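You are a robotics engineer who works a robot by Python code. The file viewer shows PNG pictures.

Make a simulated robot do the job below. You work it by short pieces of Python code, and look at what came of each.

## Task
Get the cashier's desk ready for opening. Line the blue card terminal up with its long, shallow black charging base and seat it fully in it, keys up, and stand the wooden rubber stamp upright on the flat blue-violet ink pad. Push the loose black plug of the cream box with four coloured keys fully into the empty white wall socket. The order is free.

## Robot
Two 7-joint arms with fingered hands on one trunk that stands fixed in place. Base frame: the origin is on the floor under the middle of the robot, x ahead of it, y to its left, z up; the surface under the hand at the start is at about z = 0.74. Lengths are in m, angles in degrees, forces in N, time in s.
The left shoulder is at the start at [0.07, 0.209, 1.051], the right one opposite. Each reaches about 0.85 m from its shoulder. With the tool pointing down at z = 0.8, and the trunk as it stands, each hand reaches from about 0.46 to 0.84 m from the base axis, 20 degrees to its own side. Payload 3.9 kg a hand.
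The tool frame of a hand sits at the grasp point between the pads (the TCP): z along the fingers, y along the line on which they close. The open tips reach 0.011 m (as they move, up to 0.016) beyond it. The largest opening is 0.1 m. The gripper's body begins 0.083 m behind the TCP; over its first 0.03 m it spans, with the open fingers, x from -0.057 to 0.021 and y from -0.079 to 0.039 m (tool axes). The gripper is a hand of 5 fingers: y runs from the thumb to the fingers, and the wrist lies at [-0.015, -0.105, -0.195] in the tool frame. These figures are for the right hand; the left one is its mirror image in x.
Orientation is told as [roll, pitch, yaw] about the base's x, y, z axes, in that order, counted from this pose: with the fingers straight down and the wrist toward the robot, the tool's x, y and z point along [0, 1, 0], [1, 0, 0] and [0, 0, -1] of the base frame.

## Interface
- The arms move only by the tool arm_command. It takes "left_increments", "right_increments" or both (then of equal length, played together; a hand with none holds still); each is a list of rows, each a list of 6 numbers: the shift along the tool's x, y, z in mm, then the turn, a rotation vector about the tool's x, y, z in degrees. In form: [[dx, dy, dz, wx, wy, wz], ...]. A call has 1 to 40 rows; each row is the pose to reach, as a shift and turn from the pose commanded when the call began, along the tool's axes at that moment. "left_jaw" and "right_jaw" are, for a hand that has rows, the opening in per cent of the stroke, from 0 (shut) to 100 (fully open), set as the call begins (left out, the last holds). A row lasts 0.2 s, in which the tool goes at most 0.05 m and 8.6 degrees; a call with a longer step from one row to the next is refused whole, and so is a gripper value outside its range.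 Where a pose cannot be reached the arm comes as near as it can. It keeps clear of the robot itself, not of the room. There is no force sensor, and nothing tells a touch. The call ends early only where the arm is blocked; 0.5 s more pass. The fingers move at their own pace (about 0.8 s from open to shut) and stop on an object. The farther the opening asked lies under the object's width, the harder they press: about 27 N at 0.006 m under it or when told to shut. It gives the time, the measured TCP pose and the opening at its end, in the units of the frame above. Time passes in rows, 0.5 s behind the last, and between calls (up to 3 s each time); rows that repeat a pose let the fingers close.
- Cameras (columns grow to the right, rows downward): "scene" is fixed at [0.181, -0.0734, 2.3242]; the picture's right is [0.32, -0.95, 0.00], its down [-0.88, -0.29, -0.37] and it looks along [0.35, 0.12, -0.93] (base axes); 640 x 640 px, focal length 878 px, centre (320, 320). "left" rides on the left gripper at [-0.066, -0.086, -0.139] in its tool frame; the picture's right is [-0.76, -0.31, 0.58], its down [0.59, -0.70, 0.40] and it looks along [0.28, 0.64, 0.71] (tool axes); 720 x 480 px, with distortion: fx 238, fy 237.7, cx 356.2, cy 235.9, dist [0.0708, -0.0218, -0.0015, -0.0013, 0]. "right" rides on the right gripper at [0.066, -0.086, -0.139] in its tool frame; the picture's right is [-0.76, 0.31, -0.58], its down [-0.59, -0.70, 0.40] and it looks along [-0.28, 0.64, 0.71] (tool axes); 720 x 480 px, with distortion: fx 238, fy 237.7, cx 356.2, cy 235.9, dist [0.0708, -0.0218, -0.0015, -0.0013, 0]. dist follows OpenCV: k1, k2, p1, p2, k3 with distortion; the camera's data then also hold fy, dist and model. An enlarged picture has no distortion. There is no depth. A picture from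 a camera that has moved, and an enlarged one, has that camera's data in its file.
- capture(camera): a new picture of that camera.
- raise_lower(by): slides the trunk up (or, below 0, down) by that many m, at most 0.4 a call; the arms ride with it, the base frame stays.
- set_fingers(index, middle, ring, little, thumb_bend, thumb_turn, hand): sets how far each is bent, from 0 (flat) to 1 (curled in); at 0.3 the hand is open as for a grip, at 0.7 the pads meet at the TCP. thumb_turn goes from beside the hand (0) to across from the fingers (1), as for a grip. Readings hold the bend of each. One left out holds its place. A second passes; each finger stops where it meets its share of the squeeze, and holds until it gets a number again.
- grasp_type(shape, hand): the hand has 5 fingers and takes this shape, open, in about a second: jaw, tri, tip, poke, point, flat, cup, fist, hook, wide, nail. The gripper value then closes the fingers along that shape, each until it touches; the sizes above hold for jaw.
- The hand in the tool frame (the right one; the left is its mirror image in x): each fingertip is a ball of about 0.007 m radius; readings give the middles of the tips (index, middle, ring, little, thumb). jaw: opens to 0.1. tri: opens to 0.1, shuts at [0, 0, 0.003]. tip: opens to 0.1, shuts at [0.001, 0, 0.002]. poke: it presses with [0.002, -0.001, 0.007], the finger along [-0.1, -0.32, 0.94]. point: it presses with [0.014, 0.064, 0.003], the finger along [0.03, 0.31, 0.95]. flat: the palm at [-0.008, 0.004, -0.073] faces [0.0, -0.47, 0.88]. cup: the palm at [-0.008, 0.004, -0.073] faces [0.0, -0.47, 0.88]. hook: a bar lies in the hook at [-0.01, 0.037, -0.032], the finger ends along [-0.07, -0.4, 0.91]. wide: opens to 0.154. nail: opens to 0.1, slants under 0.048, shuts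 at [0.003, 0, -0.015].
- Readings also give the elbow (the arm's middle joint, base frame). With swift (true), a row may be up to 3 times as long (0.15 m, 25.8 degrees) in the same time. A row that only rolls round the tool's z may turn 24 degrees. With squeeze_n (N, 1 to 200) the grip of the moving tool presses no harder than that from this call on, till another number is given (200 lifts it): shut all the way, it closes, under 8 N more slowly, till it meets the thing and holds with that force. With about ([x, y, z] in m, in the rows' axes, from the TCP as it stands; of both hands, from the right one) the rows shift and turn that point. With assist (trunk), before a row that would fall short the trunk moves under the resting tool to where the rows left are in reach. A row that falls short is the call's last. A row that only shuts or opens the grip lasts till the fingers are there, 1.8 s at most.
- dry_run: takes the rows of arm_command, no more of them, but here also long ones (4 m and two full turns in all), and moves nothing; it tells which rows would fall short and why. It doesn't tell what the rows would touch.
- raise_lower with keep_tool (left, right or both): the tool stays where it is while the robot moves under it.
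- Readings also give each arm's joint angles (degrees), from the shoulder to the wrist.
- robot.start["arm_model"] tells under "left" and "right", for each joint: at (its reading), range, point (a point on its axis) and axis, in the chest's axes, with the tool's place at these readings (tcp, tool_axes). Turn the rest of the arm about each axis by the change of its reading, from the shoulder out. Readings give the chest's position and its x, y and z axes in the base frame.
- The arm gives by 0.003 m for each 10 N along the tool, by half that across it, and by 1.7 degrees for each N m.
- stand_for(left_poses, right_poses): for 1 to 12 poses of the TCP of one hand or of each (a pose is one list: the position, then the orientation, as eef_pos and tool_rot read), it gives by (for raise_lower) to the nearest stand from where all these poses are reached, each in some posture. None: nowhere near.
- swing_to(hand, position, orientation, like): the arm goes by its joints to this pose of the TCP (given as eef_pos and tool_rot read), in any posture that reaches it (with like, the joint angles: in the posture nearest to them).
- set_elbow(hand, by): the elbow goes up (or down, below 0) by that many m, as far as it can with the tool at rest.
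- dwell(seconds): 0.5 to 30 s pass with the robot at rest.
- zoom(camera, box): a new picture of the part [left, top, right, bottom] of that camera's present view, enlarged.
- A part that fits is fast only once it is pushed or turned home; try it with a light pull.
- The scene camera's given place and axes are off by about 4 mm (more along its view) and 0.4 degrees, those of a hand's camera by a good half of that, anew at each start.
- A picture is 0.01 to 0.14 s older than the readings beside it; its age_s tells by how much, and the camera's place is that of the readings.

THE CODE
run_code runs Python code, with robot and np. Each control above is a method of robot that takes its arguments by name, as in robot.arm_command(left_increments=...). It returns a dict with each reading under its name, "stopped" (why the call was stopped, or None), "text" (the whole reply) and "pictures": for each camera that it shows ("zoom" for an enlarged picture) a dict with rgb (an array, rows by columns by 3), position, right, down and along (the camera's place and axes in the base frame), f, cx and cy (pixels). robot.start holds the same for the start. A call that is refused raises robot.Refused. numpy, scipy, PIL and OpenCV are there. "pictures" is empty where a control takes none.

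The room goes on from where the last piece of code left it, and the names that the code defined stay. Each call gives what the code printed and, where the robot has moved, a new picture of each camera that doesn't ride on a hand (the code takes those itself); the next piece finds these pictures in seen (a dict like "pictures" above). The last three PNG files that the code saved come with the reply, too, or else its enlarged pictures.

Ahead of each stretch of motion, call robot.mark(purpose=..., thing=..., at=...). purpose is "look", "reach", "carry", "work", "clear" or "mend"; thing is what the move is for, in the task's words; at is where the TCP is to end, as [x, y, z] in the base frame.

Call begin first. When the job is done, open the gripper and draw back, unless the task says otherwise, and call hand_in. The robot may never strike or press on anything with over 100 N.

Request:
begin()

```text
The code runs in /workdir/runs/start0.
time: 0.0
left_eef_pos: [0.4776, 0.2874, 1.1178]
left_tool_rot: [0.1, 0.1, 3.0]
left_opening: 0.0996
left_shape: jaw
left_bend: [0.3, 0.3, 0.3, 0.3, 0.3, 0.98]
left_fingertips: [[-0.006, 0.0546, -0.0004], [0.011, 0.0567, 0.0041], [0.0284, 0.0582, -0.0001], [0.0422, 0.0536, -0.0206], [-0.0003, -0.0584, 0.0028]]
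left_joint angles: [169.2, 68.0, 46.3, 110.2, 70.5, 99.5, -172.5]
left_elbow: [0.1162, 0.4668, 1.1745]
right_eef_pos: [0.4544, -0.1317, 1.0931]
right_tool_rot: [0.0, 0.0, 2.9]
right_opening: 0.0999
right_shape: jaw
right_bend: [0.3, 0.3, 0.3, 0.3, 0.3, 0.98]
right_fingertips: [[0.0058, 0.0547, -0.0004], [-0.011, 0.0576, 0.004], [-0.0282, 0.0573, 0.0002], [-0.0433, 0.0529, -0.0207], [0.0005, -0.0578, 0.0027]]
right_joint angles: [156.5, 53.0, 61.0, 118.7, 77.2, 91.1, -149.7]
right_elbow: [0.16, -0.4236, 1.2227]
trunk travel left (down, up): [-0.692, 0.148]
chest position: [-0.0004, 0.0001, 1.0505]
chest axes: [[1.0, 0.0, 0.0], [0.0, 1.0, 0.0], [0.0, 0.0, 1.0]]
at 0 s; pictures: scene
```

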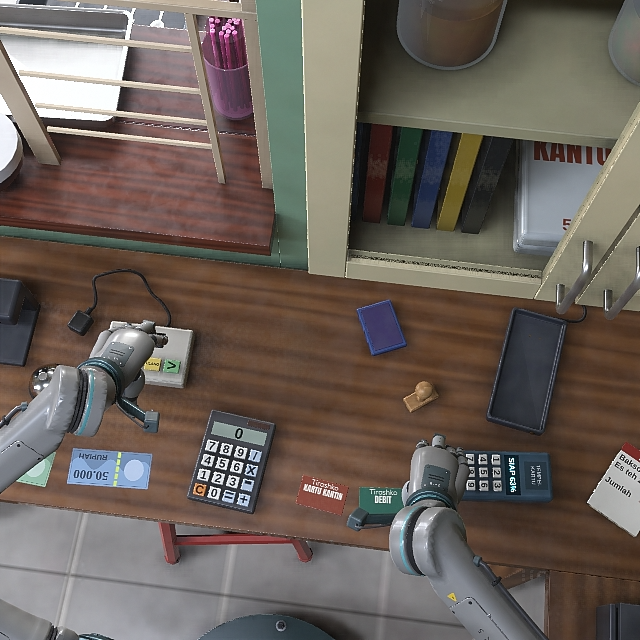

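```python
from PIL import Image
import cv2, json
print(robot.start.keys())
print(robot.start['arm_model'])
def save(p,name):
    Image.fromarray(p['rgb']).save(name)
for c in ['left','right']:
    r=robot.capture(camera=c); p=r['pictures'][c]; save(p,f'{c}.png')
    print({k:v for k,v in p.items() if k!='rgb'})
p=robot.start['pictures']['scene']; print({k:v for k,v in p.items() if k!='rgb'})
r=robot.zoom(camera='scene',box=[340,280,640,580]); p=r['pictures']['zoom']; save(p,'z.png'); print({k:v for k,v in p.items() if k!='rgb'}, p['rgb'].shape)
```

```text
dict_keys(['stopped', 'text', 'time', 'left_eef_pos', 'left_tool_rot', 'left_opening', 'left_shape', 'left_bend', 'left_fingertips', 'left_joint angles', 'left_elbow', 'right_eef_pos', 'right_tool_rot', 'right_opening', 'right_shape', 'right_bend', 'right_fingertips', 'right_joint angles', 'right_elbow', 'trunk travel left (down, up)', 'chest position', 'chest axes', 'pictures', 'arm_model'])
{'left': {'at': [169.23, 67.96, 46.31, 110.23, 70.52, 99.55, -172.46], 'range': [[-66.0, 170.0], [-23.0, 147.0], [-147.0, 147.0], [2.0, 144.0], [-164.0, 164.0], [-164.0, 164.0], [-172.0, 172.0]], 'point': [[0.07, 0.1395, 0.0], [0.07, 0.2087, 0.0], [0.076, 0.2889, 0.0319], [0.1141, 0.4678, 0.1219], [0.2029, 0.4288, 0.1774], [0.3702, 0.297, 0.262], [0.4032, 0.2988, 0.2181]], 'axis': [[0.0, -1.0, 0.0], [-0.9824, 0.0, 0.1869], [-0.0701, -0.9269, -0.3687], [0.5907, 0.2592, -0.7641], [-0.73, 0.5752, -0.3692], [-0.255, 0.8462, 0.4678], [-0.6011, -0.0316, 0.7986]], 'slides': [False, False, False, False, False, False, False], 'tcp': [0.476, 0.2876, 0.0671], 'tool_axes': [[-0.0525, 0.9986, 0.0], [0.9986, 0.0525, 0.0001], [0.0001, 0.0, -1.0]]}, 'right': {'at': [156.55, 52.98, 61.04, 118.74, 77.17, 91.07, -149.71], 'range': [[-66.0, 170.0],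 [-23.0, 147.0], [-147.0, 147.0], [2.0, 144.0], [-164.0, 164.0], [-164.0, 164.0], [-172.0, 172.0]], 'point': [[0.07, -0.1395, 0.0], [0.07, -0.2087, 0.0], [0.0907, -0.2778, 0.0478], [0.1605, -0.4231, 0.1725], [0.2328, -0.3452, 0.207], [0.3515, -0.1515, 0.2362], [0.3846, -0.1497, 0.1922]], 'axis': [[0.0, -1.0, 0.0], [0.9174, 0.0, -0.398], [0.2396, -0.7984, 0.5524], [-0.6489, 0.2915, 0.7028], [0.518, 0.8459, 0.1274], [-0.0868, 0.7442, -0.6623], [0.601, 0.0314, -0.7986]], 'slides': [False, False, False, False, False, False, False], 'tcp': [0.4558, -0.131, 0.0412], 'tool_axes': [[-0.0522, 0.9986, 0.0], [0.9986, 0.0522, 0.0], [0.0, 0.0, -1.0]]}}
{'position': array([0.3924, 0.2166, 1.2579]), 'right': array([-0.2673, -0.7724, -0.5762]), 'down': array([-0.732 ,  0.5516, -0.3999]), 'along': array([ 0.6267,  0.315 , -0.7128]), 'f': 238.0, 'cx': 356.2, 'cy': 235.9, 'fy': 237.7, 'dist': array([ 0.0708, -0.0218, -0.0015, -0.0013,  0.    ]), 'model': 'radial', 'age_s': 0.055}
{'position': array([ 0.3671, -0.0688,  1.2298]), 'right': array([ 0.3467, -0.7399,  0.5766]), 'down': array([-0.6712, -0.625 , -0.3984]), 'along': array([ 0.6552, -0.2488, -0.7134]), 'f': 238.0, 'cx': 356.2, 'cy': 235.9, 'fy': 237.7, 'dist': array([ 0.0708, -0.0218, -0.0015, -0.0013,  0.    ]), 'model': 'radial', 'age_s': 0.049}
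{'position': array([ 0.181 , -0.0734,  2.3242]), 'right': array([ 0.317 , -0.9484,  0.    ]), 'down': array([-0.8797, -0.294 , -0.3737]), 'along': array([ 0.3544,  0.1184, -0.9276]), 'f': 878.0, 'cx': 320.0, 'cy': 320.0, 'age_s': 0.098}
{'position': array([ 0.181 , -0.0734,  2.3242]), 'right': array([ 0.317 , -0.9484,  0.    ]), 'down': array([-0.8797, -0.294 , -0.3737]), 'along': array([ 0.3544,  0.1184, -0.9276]), 'f': 1873.1, 'cx': -42.7, 'cy': 85.3, 'age_s': 0.098} (640, 640, 3)
at 0 s; pictures: left.png, right.png, z.png
```

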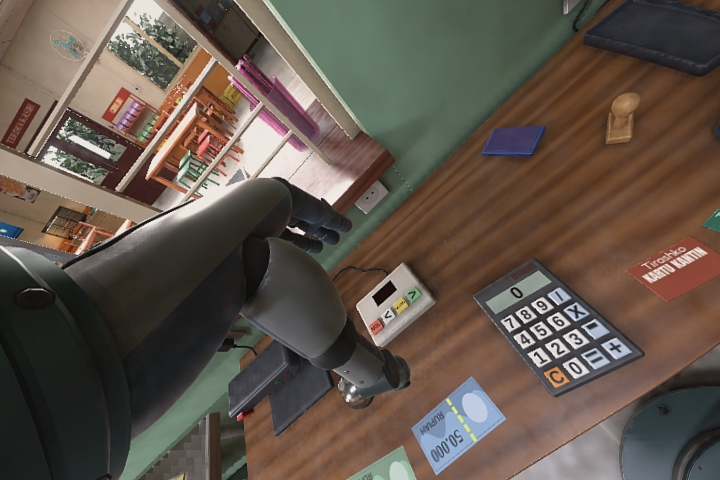

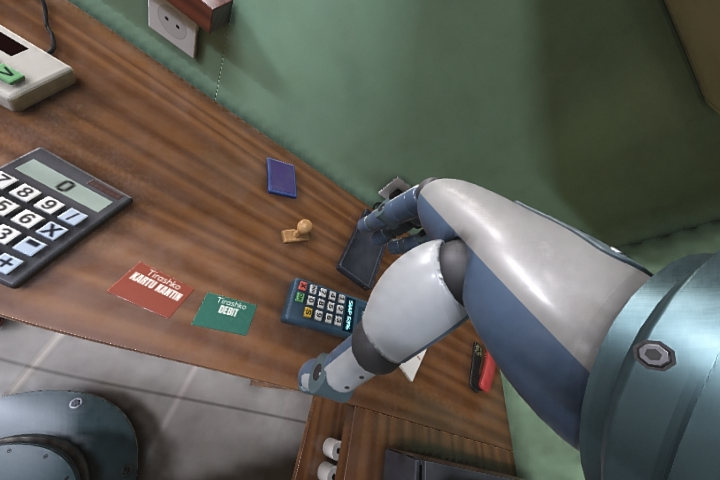

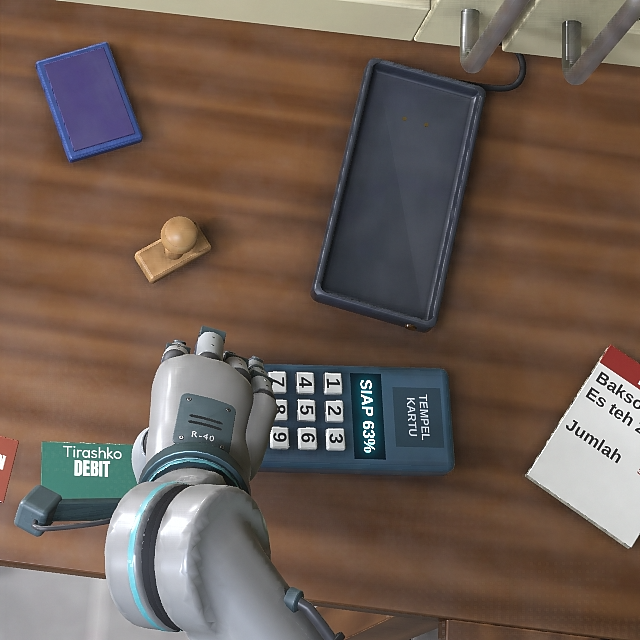

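```python
Z={}
def zoom(cam,box,name):
    r=robot.zoom(camera=cam,box=box); p=r['pictures']['zoom']; Z[name]=p; save(p,name+'.png'); 
    print(name,p['rgb'].shape,p['f'],p['cx'],p['cy'])
    return p
S0=robot.start['pictures']['scene']
L0=robot.capture(camera='left')['pictures']['left']
R0=robot.capture(camera='right')['pictures']['right']
zoom('scene',[460,295,610,445],'s_base')
zoom('scene',[50,250,200,400],'s_plug')
zoom('scene',[345,290,475,420],'s_stamp')
```

```text
s_base (640, 640, 3) 3746.1 -597.3 106.7
s_plug (640, 640, 3) 3746.1 1152.0 298.7
s_stamp (640, 640, 3) 4322.4 -123.1 147.7
at 0 s; pictures: s_base.png, s_plug.png, s_stamp.png
```

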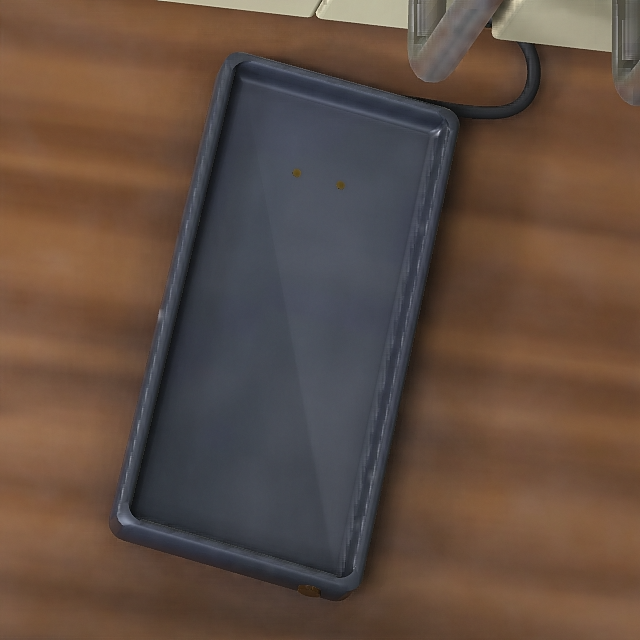

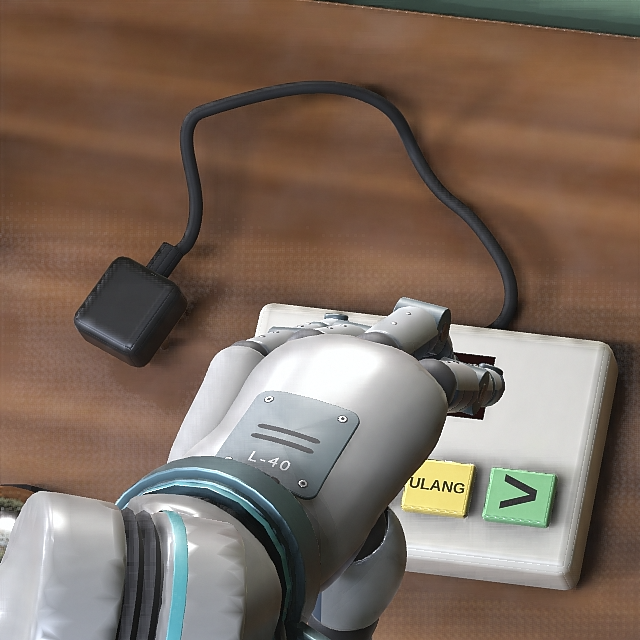

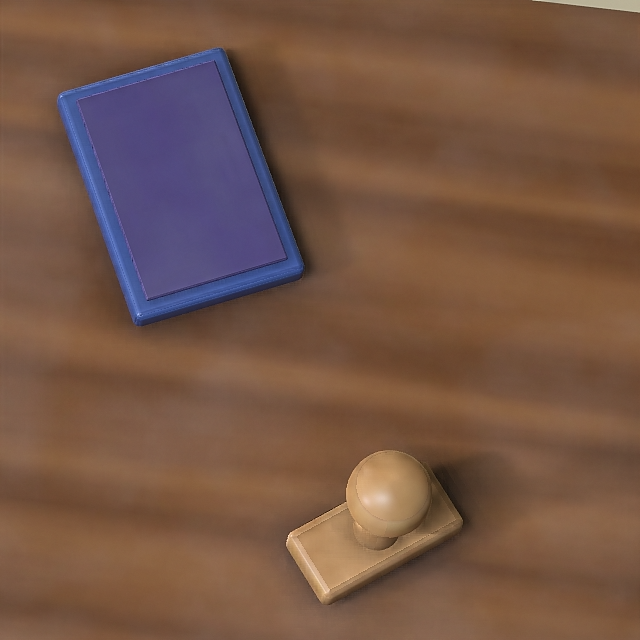

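```python
zoom('left',[320,150,440,240],'l_sock')
zoom('right',[120,0,260,90],'r_sock')
zoom('right',[250,150,430,350],'r_term')
```

```text
l_sock (482, 720, 3) 1285.6 232.5 459.7
r_sock (482, 720, 3) 1298.7 1216.6 1227.3
r_term (482, 720, 3) 579.9 398.0 207.3
at 0 s; pictures: l_sock.png, r_sock.png, r_term.png
```

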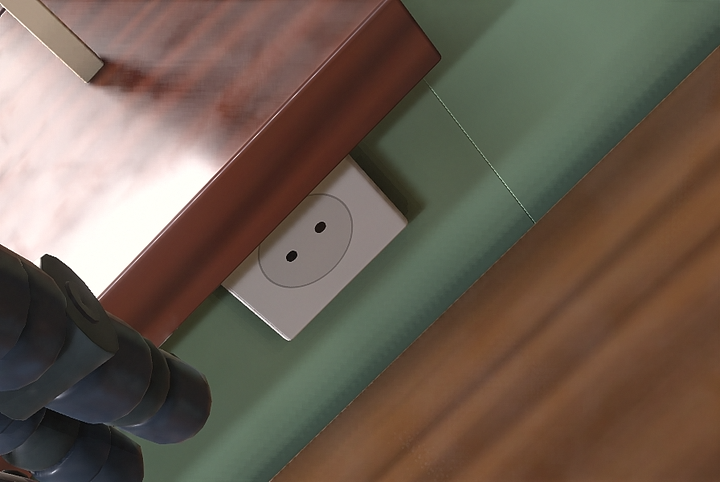

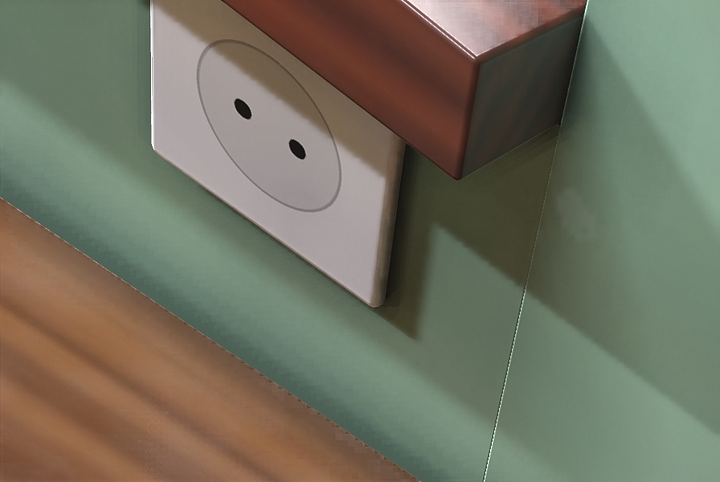

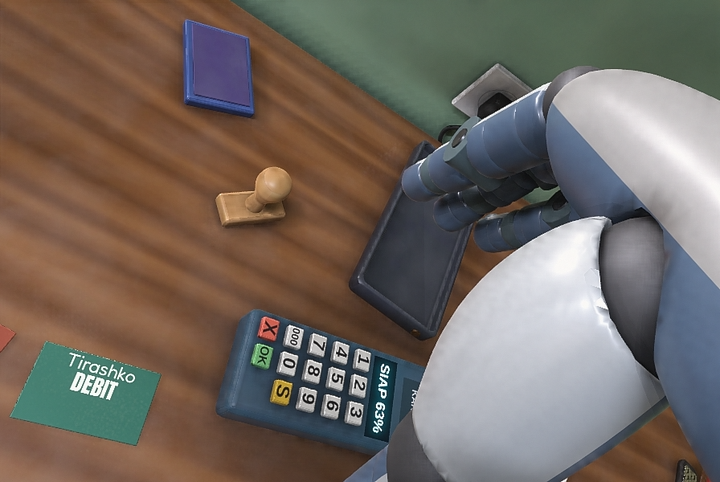

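```python
np.set_printoptions(precision=4,suppress=True,linewidth=160)
def ray(p,u,v):
    if p.get('dist') is not None and np.any(p['dist']):
        K=np.array([[p['f'],0,p['cx']],[0,p.get('fy',p['f']),p['cy']],[0,0,1]])
        x,y=cv2.undistortPointsIter(np.array([[[u,v]]],float),K,np.array(p['dist']),None,None,(3,100,1e-10))[0,0]
    else:
        x=(u-p['cx'])/p['f']; y=(v-p['cy'])/p.get('fy',p['f'])
    d=np.array(p['along'])+x*np.array(p['right'])+y*np.array(p['down'])
    return np.array(p['position']),d/np.linalg.norm(d)
def onz(p,u,v,z):
    o,d=ray(p,u,v); return o+d*(z-o[2])/d[2]
def onplane(p,u,v,p0,n):
    o,d=ray(p,u,v); return o+d*np.dot(np.array(p0)-o,n)/np.dot(d,n)
def tri(*obs):
    A=np.zeros((3,3)); b=np.zeros(3); rs=[]
    for p,u,v in obs:
        o,d=ray(p,u,v); M=np.eye(3)-np.outer(d,d); A+=M; b+=M@o; rs.append((o,M))
    X=np.linalg.solve(A,b)
    return X,[round(float(np.linalg.norm(M@(X-o))*1000),1) for o,M in rs]
def proj(p,X):
    X=np.atleast_2d(X)-np.array(p['position'])
    c=np.stack([X@np.array(p['right']),X@np.array(p['down']),X@np.array(p['along'])],1)
    K=np.array([[p['f'],0,p['cx']],[0,p.get('fy',p['f']),p['cy']],[0,0,1]])
    d=np.array(p['dist']) if p.get('dist') is not None else np.zeros(5)
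    return cv2.projectPoints(c,np.zeros(3),np.zeros(3),K,d)[0][:,0]
print({k:v for k,v in Z['l_sock'].items() if k!='rgb'})
ls,rs=Z['l_sock'],Z['r_sock']
print('holeL',tri((ls,291.5,256.5),(rs,243,108.5)))
print('holeR',tri((ls,320.5,227.5),(rs,297.5,149)))
print('plate BL',tri((ls,288,341),(rs,153,149)))
print('plate BR',tri((ls,407,222),(rs,375,306)))
print('ledge top corner',tri((ls,400,0),(rs,477,59)))
print('ledge bottom corner',tri((ls,441,58),(rs,458,179)))
# table
print('card',tri((Z['r_term'],46,342),(S0,359.5,487.5)), tri((R0,193,323),(S0,359,516)))
print('redcard',tri((R0,139,263),(S0,304,475),(L0,627,270)), tri((R0,108,290),(S0,296,502),(L0,664,302)),tri((R0,194,289),(S0,351,487),(L0,687,236)))
print('knob',tri((Z['r_term'],273,185),(Z['s_stamp'],389,493),(L0,626,103)))
print('pad',tri((Z['r_term'],186,20),(Z['s_stamp'],58,96)),tri((Z['r_term'],249,37),(Z['s_stamp'],224,48)),tri((Z['r_term'],254,108),(Z['s_stamp'],302,264)),tri((Z['r_term'],184,97),(Z['s_stamp'],136,315)))
zoom('left',[190,260,370,450],'l_a')
zoom('left',[560,0,720,160],'l_b')
zoom('scene',[55,295,110,350],'s_plug2')
```

```text
{'position': array([0.3924, 0.2166, 1.2579]), 'right': array([-0.2673, -0.7724, -0.5762]), 'down': array([-0.732 ,  0.5516, -0.3999]), 'along': array([ 0.6267,  0.315 , -0.7128]), 'f': 1285.6, 'cx': 232.5, 'cy': 459.7, 'age_s': 0.055}
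holeL (array([0.8315, 0.3328, 0.8491]), [1.6, 1.6])
holeR (array([0.835 , 0.3142, 0.8493]), [1.6, 1.6])
plate BL (array([0.828 , 0.3645, 0.8081]), [1.9, 1.9])
plate BR (array([0.8436, 0.2843, 0.8095]), [1.9, 1.9])
ledge top corner (array([0.7909, 0.2246, 0.9569]), [0.1, 0.1])
ledge bottom corner (array([0.7937, 0.2254, 0.9192]), [1.6, 1.6])
card (array([ 0.5355, -0.0377,  0.558 ]), [1.1, 1.1]) (array([ 0.3809, -0.0642,  1.1447]), [3.4, 3.4])
redcard (array([0.4784, 0.0565, 0.7556]), [6.7, 7.9, 1.5]) (array([0.4293, 0.0548, 0.7521]), [5.0, 7.5, 2.7]) (array([ 0.4874, -0.027 ,  0.7468]), [5.7, 6.6, 1.0])
knob (array([ 0.6843, -0.1033,  0.8079]), [5.0, 6.3, 3.6])
pad (array([0.832 , 0.0693, 0.7341]), [1.3, 1.3]) (array([0.8713, 0.0124, 0.7382]), [1.2, 1.2]) (array([ 0.7926, -0.0435,  0.7395]), [0.8, 0.8]) (array([0.7563, 0.0139, 0.7253]), [2.3, 2.3])
l_a (482, 720, 3) 626.7 554.0 -62.2
l_b (482, 720, 3) 688.7 -421.2 689.4
s_plug2 (640, 640, 3) 10216.7 3083.6 290.9
at 0 s; pictures: l_a.png, l_b.png, s_plug2.png
```

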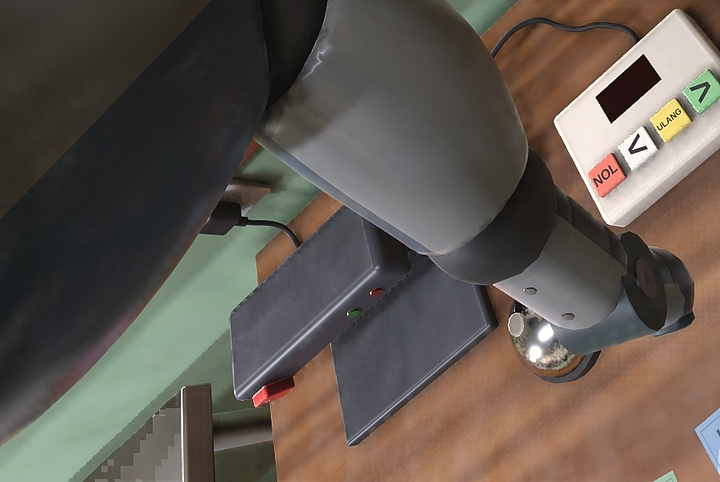

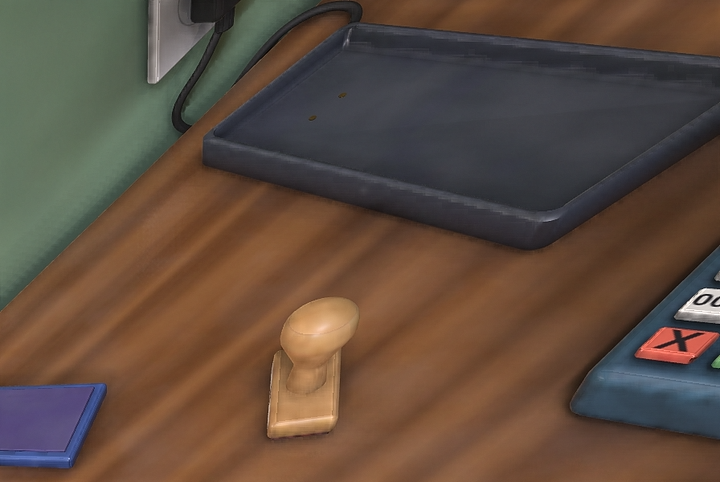

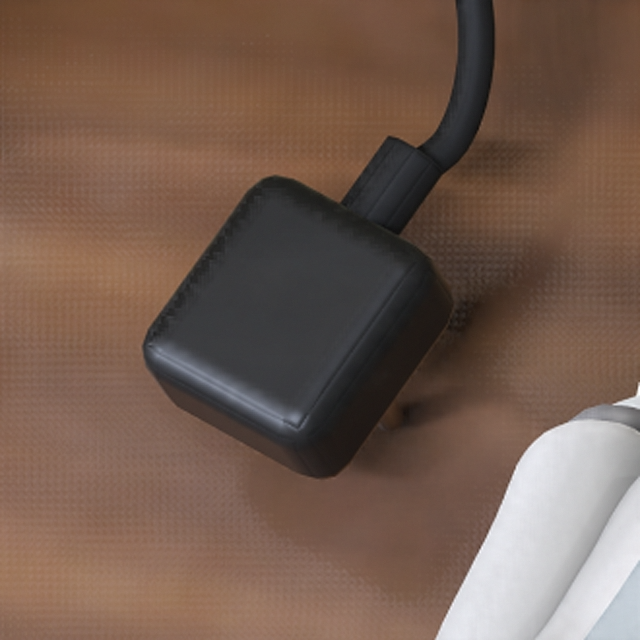

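```python
def ortho(p,x0,x1,y0,y1,z,res=0.001):
    # image: up = +x, left = +y
    xs=np.arange(x1,x0,-res); ys=np.arange(y1,y0,-res)
    Y,X=np.meshgrid(ys,xs)
    P=np.stack([X.ravel(),Y.ravel(),np.full(X.size,z)],1)-np.array(p['position'])
    a=P@np.array(p['along']); x=P@np.array(p['right'])/a; y=P@np.array(p['down'])/a
    r2=x*x+y*y
    if p.get('dist') is not None:
        k1,k2,p1,p2,k3=p['dist']; 
        f=1+k1*r2+k2*r2*r2
        x,y=x*f+2*p1*x*y+p2*(r2+2*x*x), y*f+p1*(r2+2*y*y)+2*p2*x*y
    u=(x*p['f']+p['cx']); v=(y*p.get('fy',p['f'])+p['cy'])
    u[(a<=0)|(r2>4.5)]=-100
    return cv2.remap(p['rgb'],u.reshape(X.shape).astype(np.float32),v.reshape(X.shape).astype(np.float32),cv2.INTER_CUBIC)
ims=[ortho(p,0.3,0.95,-0.5,0.7,0.74,0.001) for p in (S0,L0,R0)]
for i,im in enumerate(ims): Image.fromarray(im).save(f'o{i}.png')
```

```text
at 0 s; pictures: o0.png, o1.png, o2.png
```

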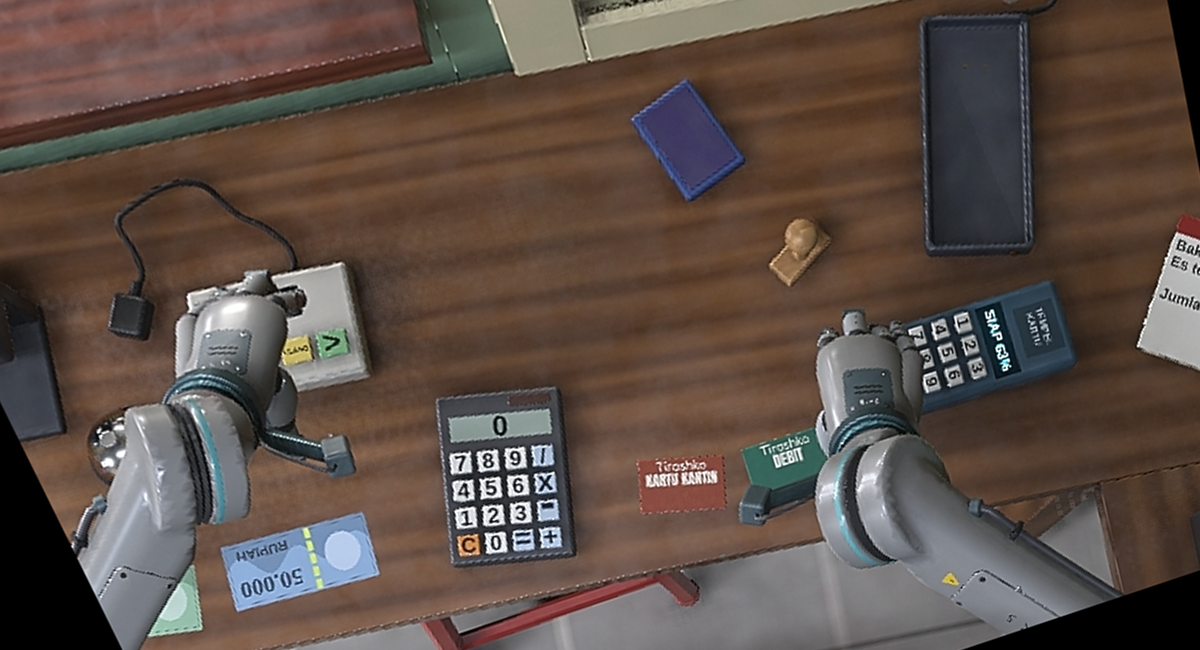

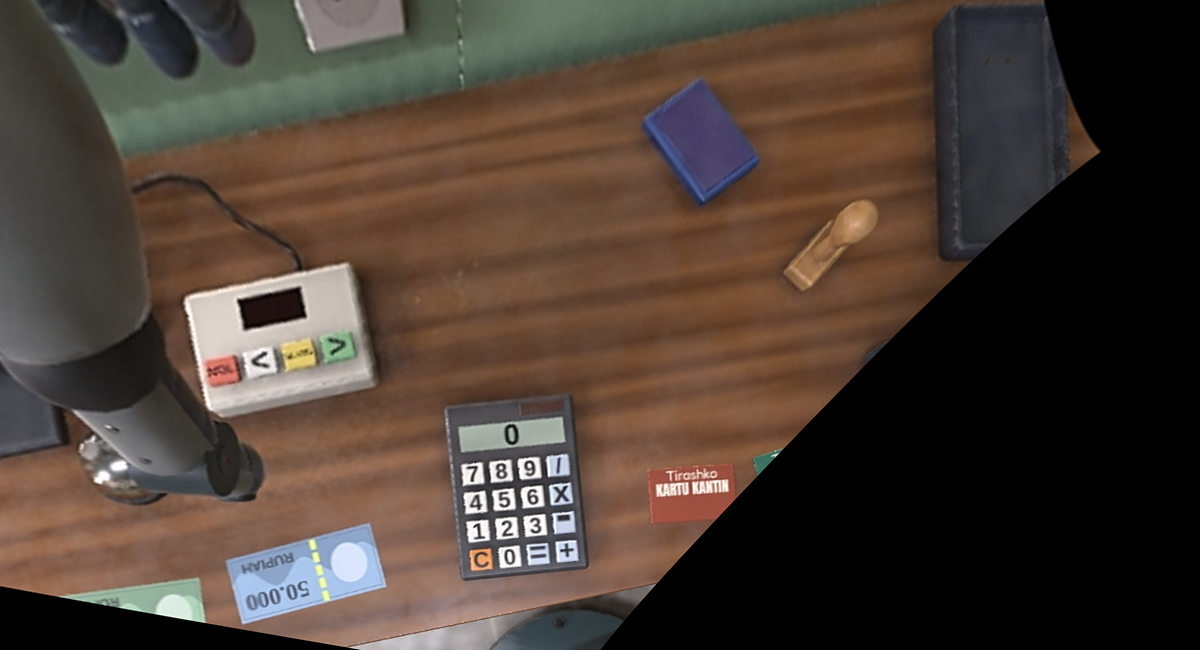

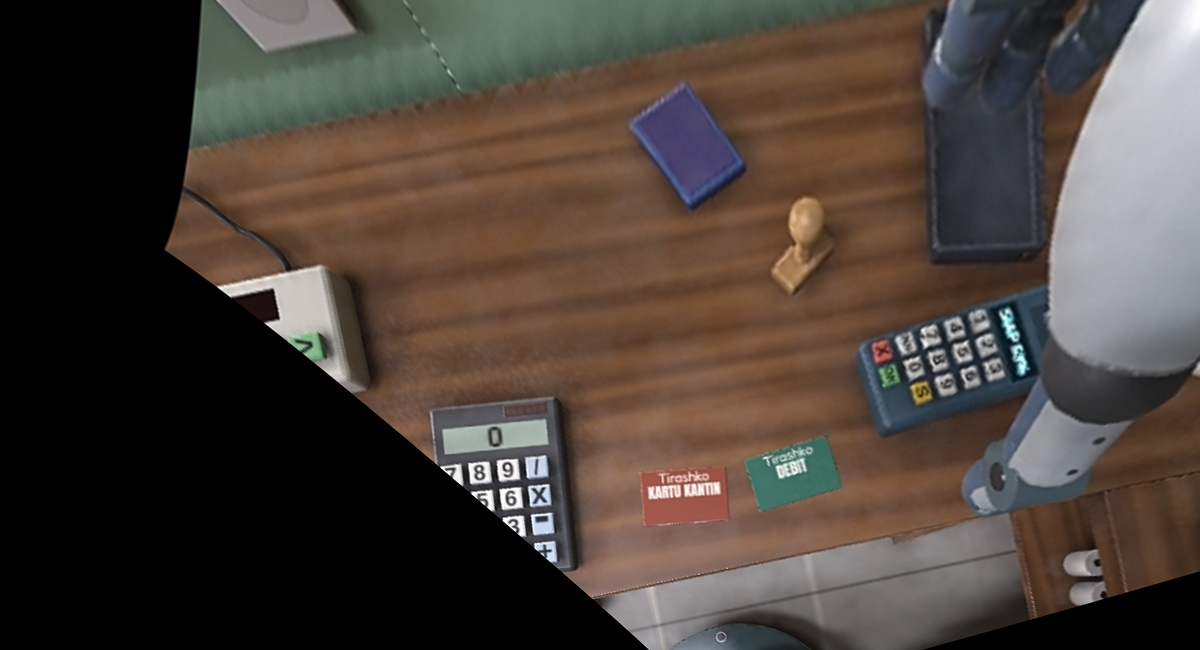

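```python
def zoom_at(cam,full,X,half,name=None):
    # zoom around 3D point X covering +-half m
    X=np.array(X,float)
    pts=np.array([X+[a*half,b*half,0] for a in(-1,1) for b in(-1,1)])
    uv=proj(full,pts); h,w=full['rgb'].shape[:2]
    l,t=np.floor(uv.min(0)); r,b=np.ceil(uv.max(0))
    box=[int(max(l,0)),int(max(t,0)),int(min(r,w)),int(min(b,h))]
    p=robot.zoom(camera=cam,box=box)['pictures']['zoom']; p['cam']=cam
    if name: Z[name]=p
    return p
S0['cam']='scene';L0['cam']='left';R0['cam']='right'
for k in Z: Z[k]['cam']={'s':'scene','l':'left','r':'right'}[k[0]]
def match(pa,pb,X,half,z=0.74,res=0.0004,search=0.02):
    # returns pixel in pb corresponding to ortho point X in pa
    a=ortho(pa,X[0]-half,X[0]+half,X[1]-half,X[1]+half,z,res)
    H=half+search
    b=ortho(pb,X[0]-H,X[0]+H,X[1]-H,X[1]+H,z,res)
    def g(im):
        im=cv2.cvtColor(im,cv2.COLOR_RGB2GRAY).astype(np.float32)
        return cv2.GaussianBlur(im,(0,0),1.5)-cv2.GaussianBlur(im,(0,0),10)
    m=cv2.matchTemplate(g(b),g(a),cv2.TM_CCOEFF_NORMED)
    _,sc,_,(j,i)=cv2.minMaxLoc(m)
    di=dj=0
    if 0<i<m.shape[0]-1 and 0<j<m.shape[1]-1:
        di=0.5*(m[i-1,j]-m[i+1,j])/(m[i-1,j]-2*m[i,j]+m[i+1,j]); dj=0.5*(m[i,j-1]-m[i,j+1])/(m[i,j-1]-2*m[i,j]+m[i,j+1])
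    Xb=np.array([X[0]+search-(i+di)*res,X[1]+search-(j+dj)*res,z])
    return Xb,sc
feats={'red':([0.465,0.018],0.74,'LR'),'green':([0.495,-0.088],0.74,'R'),'note':([0.39,0.40],0.74,'L'),'note2':([0.35,0.525],0.74,'L'),
       'calc0':([0.52,0.197],0.753,'LR'),'calcp':([0.42,0.16],0.755,'LR'),'pad':([0.808,0.013],0.75,'LR'),'gkey':([0.59,0.36],0.775,'L'),'tkeys':([0.585,-0.255],0.775,'R')}
OBS=[] # (name, picture, u, v)
for n,(xy,z,cs) in feats.items():
    X=np.array([*xy,z]); half=0.045 if n=='pad' else 0.02
    ps=zoom_at('scene',S0,X,0.085)
    OBS.append((n,ps,*proj(ps,X)[0]))
    for c in cs:
        cam,full=('left',L0) if c=='L' else ('right',R0)
        pb=zoom_at(cam,full,X,0.085)
        Xb,sc=match(ps,pb,X,half,z)
        print(n,c,(Xb-X)*1000,round(sc,2))
        if sc>0.6: OBS.append((n,pb,*proj(pb,Xb)[0]))
zoom('left',[440,90,580,190],'l_pad');Z['l_pad']['cam']='left'
zoom('right',[250,145,330,255],'r_pad');Z['r_pad']['cam']='right'
zoom('scene',[440,430,570,520],'s_term');Z['s_term']['cam']='scene'
```

```text
red L [-9.184  -9.7993  0.    ] 0.96
red R [-11.3181  -2.4004   0.    ] 0.98
green R [-10.4084  -3.2413   0.    ] 0.98
note L [-12.2133  -5.3672   0.    ] 0.97
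note2 L [7.9399 3.1834 0.    ] 0.27
calc0 L [-9.4368 -7.7314  0.    ] 0.97
calc0 R [-11.7664   0.3094   0.    ] 0.96
calcp L [-11.5684 -10.4226   0.    ] 0.94
calcp R [-13.1017   1.4459   0.    ] 0.94
pad L [-5.889  -7.9567  0.    ] 0.56
pad R [-8.7335 -0.3155  0.    ] 0.72
gkey L [-8.7672 -4.7493  0.    ] 0.94
tkeys R [-6.869  -6.1988  0.    ] 0.92
l_pad (482, 720, 3) 1172.2 -370.2 698.0
r_pad (482, 720, 3) 1053.0 648.7 397.5
s_term (640, 640, 3) 4322.4 -590.8 -443.1
at 0 s; pictures: l_pad.png, r_pad.png, s_term.png
```

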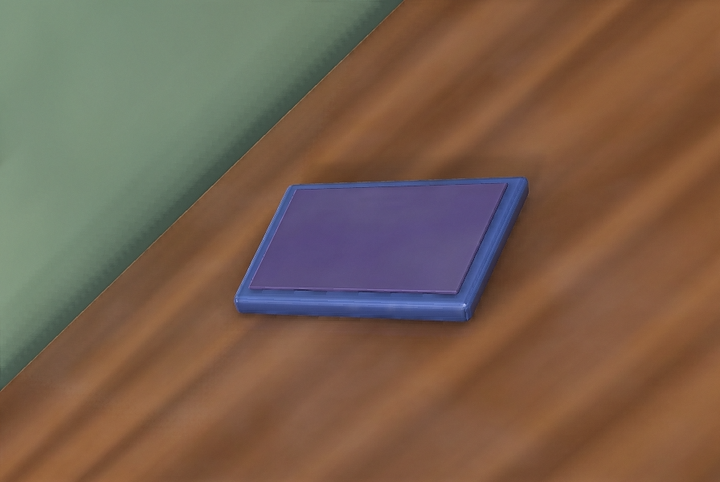

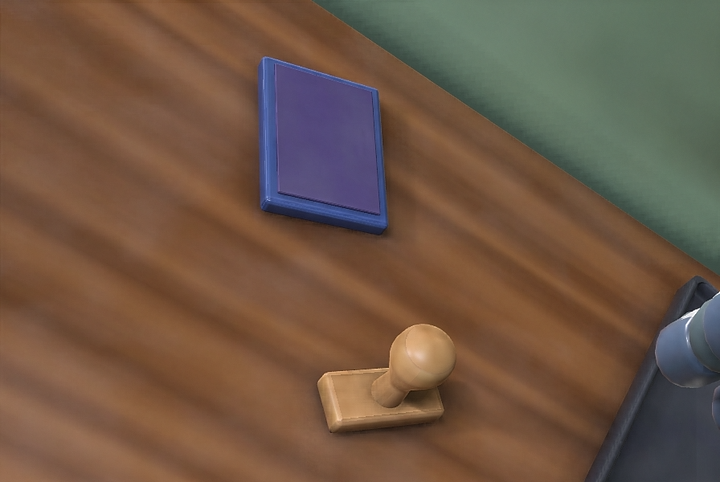

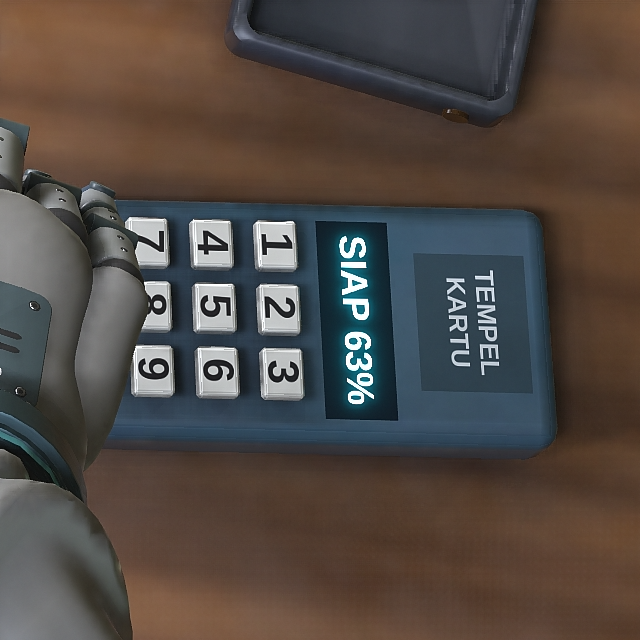

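```python
from scipy.optimize import least_squares
from scipy.spatial.transform import Rotation as Rot
OBS=[o for o in OBS if o[0] not in('pad','note2')]
def add(n,*obs):
    for p,u,v in obs: OBS.append((n,Z[p] if isinstance(p,str) else p,u,v))
add('padA',('s_stamp',78,99.5),('l_pad',297,189),('r_pad',276,64))
add('padB',('s_stamp',214.5,61),('l_pad',507,183),('r_pad',372,92))
add('padC',('s_stamp',287,257),('l_pad',457,291),('r_pad',379,212))
add('padD',('s_stamp',146,298),('l_pad',251,287),('r_pad',278,192))
OBS=[o for o in OBS if not o[0].startswith('pad')]
# left view: corner order checked by projection
for nm,uv in dict(A=(78,99.5),B=(214.5,61),C=(287,257),D=(146,298)).items():
    X=onz(Z['s_stamp'],*uv,0.75)+[-0.008,-0.004,0]
    print(nm,X,proj(Z['l_pad'],X),proj(Z['r_pad'],X))
```

```text
A [0.819  0.0548 0.75  ] [[245.0202 295.896 ]] [[282.3019  69.224 ]]
B [0.8519 0.0085 0.75  ] [[292.7603 200.5768]] [[376.2169  97.4411]]
C [ 0.7815 -0.0421  0.75  ] [[498.2176 196.2528]] [[383.9068 217.7123]]
D [0.748  0.0048 0.75  ] [[446.8813 304.4172]] [[283.1717 194.6102]]
at 0 s; pictures: none, as the robot has not moved
```

```python
add('padA',('s_stamp',78,99.5),('l_pad',251,287),('r_pad',276,64))
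add('padB',('s_stamp',214.5,61),('l_pad',297,189),('r_pad',372,92))
add('padC',('s_stamp',287,257),('l_pad',507,183),('r_pad',379,212))
add('padD',('s_stamp',146,298),('l_pad',457,291),('r_pad',278,192))
add('knob',('s_stamp',389,493),('r_pad',422.5,356),('l_b',320,332))
add('holeL',('l_sock',291.5,256.5),('r_sock',243,108.5))
add('holeR',('l_sock',320.5,227.5),('r_sock',297.5,149))
add('pinL',('s_base',296,173.5),('l_b',312.5,118.5))
add('pinR',('s_base',340.5,185.5),('l_b',343,95.5))
add('ledgeB',('l_sock',441,58),('r_sock',458,179))
CAL={c:np.zeros(6) for c in('scene','left','right')}
PN={}
def pkey(p): return (p['cam'],)+tuple(np.round(p['position'],4))
def corr(p,cal=None,pn=None):
    cal=CAL if cal is None else cal; pn=PN if pn is None else pn
    e=cal[p['cam']]
    R=np.stack([p['right'],p['down'],p['along']],1).astype(float)
    U,_,Vt=np.linalg.svd(R); R=U@Vt
    n=pn.get(pkey(p),np.zeros(6))
    R2=Rot.from_rotvec(n[3:]).as_matrix()@R@Rot.from_rotvec(e[3:]).as_matrix()
    q=dict(p); q['position']=np.array(p['position'])+R@e[:3]+n[:3]; q['right'],q['down'],q['along']=R2.T
    return q
FLAT={'red':0.001,'green':0.001,'note':0.0003}
SAMEZ=[['padA','padB','padC','padD'],['holeL','holeR'],['pinL','pinR']]
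def BA(verbose=True):
    global CAL,PN,PTS,ZT
    names=sorted({o[0] for o in OBS}); names=[n for n in names if sum(o[0]==n for o in OBS)>1 or n in FLAT]
    obs=[o for o in OBS if o[0] in names]
    keys=sorted({pkey(o[1]) for o in obs if o[1]['cam']!='scene'})
    X0=np.array([tri(*[(corr(p),u,v) for m,p,u,v in obs if m==n])[0] for n in names])
    cams=['scene','left','right']
    x0=np.concatenate([np.zeros(18),np.zeros(6*len(keys)),X0.ravel(),[0.74]])
    loc=[]
    for n,p,u,v in obs:
        o,d=ray(p,u,v); R=np.stack([p['right'],p['down'],p['along']],1); dl=np.linalg.solve(R,d); loc.append(dl/np.linalg.norm(dl))
    def unpack(x):
        cal={c:x[6*i:6*i+6] for i,c in enumerate(cams)}
        pn={k:x[18+6*i:24+6*i] for i,k in enumerate(keys)}
        X=x[18+6*len(keys):-1].reshape(-1,3)
        return cal,pn,dict(zip(names,X)),x[-1]
    def res(x):
        cal,pn,P,zt=unpack(x); r=[]; cache={}
        for (n,p,u,v),dl in zip(obs,loc):
            k=pkey(p)
            if k not in cache: cache[k]=corr(p,cal,pn)
            q=cache[k]; d=dl[0]*q['right']+dl[1]*q['down']+dl[2]*q['along']
            w=P[n]-q['position']; w/=np.linalg.norm(w)
            r.append(np.cross(w,d)/(0.0004 if p['cam']=='scene' else 0.001))
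        r.append(cal['scene']/np.array([.003,.003,.006,.005,.005,.005]))
        for c in('left','right'): r.append(cal[c]/np.array([.0018,.0018,.003,.003,.003,.003]))
        for k in keys: r.append(pn[k]/np.array([.0007]*3+[.0015]*3))
        r.append([(P[n][2]-zt-h)/0.0004 for n,h in FLAT.items() if n in P])
        for g in SAMEZ:
            g=[n for n in g if n in P]
            r.append([(P[n][2]-P[g[0]][2])/0.0003 for n in g[1:]])
        r.append([(zt-0.74)/0.004])
        return np.concatenate(r)
    s=least_squares(res,x0,x_scale=0.001,loss='soft_l1',f_scale=2)
    CAL,PN,PTS,ZT=unpack(s.x)
    if verbose:
        print('cost',s.cost,'table z',ZT)
        for c in cams: print(c,CAL[c][:3]*1000,np.degrees(CAL[c][3:]))
        for k in keys: print(k,PN[k][:3]*1000,np.degrees(PN[k][3:]))
        for n in names: print(n,PTS[n],tri(*[(corr(p),u,v) for m,p,u,v in obs if m==n])[1])
BA()
```

```text
cost 7.987573794100532 table z 0.7445865316772868
scene [ 0.3784  1.0816 -2.8779] [-0.2988 -0.0229 -0.2317]
left [-0.2036  0.8315  2.0897] [-0.0491 -0.0058  0.0357]
right [0.4755 0.1006 1.6766] [-0.007   0.0841  0.0846]
('left', np.float64(0.3924), np.float64(0.2166), np.float64(1.2579)) [-0.0141  0.1257 -0.1082] [0.0099 0.0114 0.0012]
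('right', np.float64(0.3671), np.float64(-0.0688), np.float64(1.2298)) [ 0.0722 -0.0843 -0.0277] [-0.0009 -0.0167 -0.024 ]
calc0 [0.5085 0.1917 0.7601] [0.1, 0.2, 0.1]
calcp [0.4082 0.1535 0.7684] [0.1, 0.1, 0.1]
gkey [0.5759 0.3529 0.7873] [0.2, 0.2]
green [ 0.485  -0.0921  0.7456] [0.0, 0.0]
holeL [0.8384 0.3357 0.8432] [0.1, 0.1]
holeR [0.8421 0.317  0.8432] [0.1, 0.1]
knob [ 0.6829 -0.1043  0.8035] [0.4, 0.7, 1.1]
ledgeB [0.7998 0.227  0.9142] [0.0, 0.0]
note [0.3783 0.3941 0.7449] [0.1, 0.1]
padA [0.8135 0.0552 0.7579] [0.2, 0.3, 0.1]
padB [0.847  0.0094 0.7579] [0.3, 0.3, 0.2]
padC [ 0.7772 -0.0409  0.7579] [0.4, 0.1, 0.5]
padD [0.7434 0.0048 0.7579] [0.5, 0.5, 0.7]
pinL [ 0.8681 -0.2655  0.7562] [0.2, 0.2]
pinR [ 0.8688 -0.2858  0.7562] [0.1, 0.1]
red [0.4548 0.0133 0.7456] [0.2, 0.3, 0.1]
tkeys [ 0.5741 -0.2575  0.7864] [0.0, 0.0]
at 0 s; pictures: none, as the robot has not moved
```

```python
def grid(im,x0,x1,y0,y1,res,step=0.02):
    im=im.copy()
    for x in np.arange(np.ceil(x0/step)*step,x1,step):
        i=int(round((x1-x)/res)); cv2.line(im,(0,i),(12,i),(255,255,0),1); cv2.putText(im,f'{x:.2f}',(14,i+4),0,0.35,(255,255,0),1)
    for y in np.arange(np.ceil(y0/step)*step,y1,step):
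        j=int(round((y1-y)/res)); cv2.line(im,(j,0),(j,12),(255,255,0),1); cv2.putText(im,f'{y:.2f}',(j-15,24),0,0.35,(255,255,0),1)
    return im
def gam(im,g=0.6): return (255*(im/255.)**g).astype(np.uint8)
def og(p,x0,x1,y0,y1,z,res,g=0.7): return grid(gam(ortho(corr(p),x0,x1,y0,y1,z,res),g),x0,x1,y0,y1,res)
zoom('right',[265,260,375,350],'r_term2');Z['r_term2']['cam']='right'
zoom('right',[325,200,400,300],'r_base');Z['r_base']['cam']='right'
a=np.hstack([og(Z[n],0.66,0.94,-0.35,-0.2,0.767,0.0004) for n in('s_base','l_b','r_base')])
Image.fromarray(a).save('a.png')
a=np.vstack([og(Z[n],0.49,0.68,-0.40,-0.14,0.78,0.0004) for n in('s_term','r_term2')])
Image.fromarray(a).save('b.png')
```

```text
r_term2 (482, 720, 3) 1290.7 553.2 -130.0
r_base (482, 720, 3) 1150.6 329.4 173.1
at 0 s; pictures: r_base.png, a.png, b.png
```

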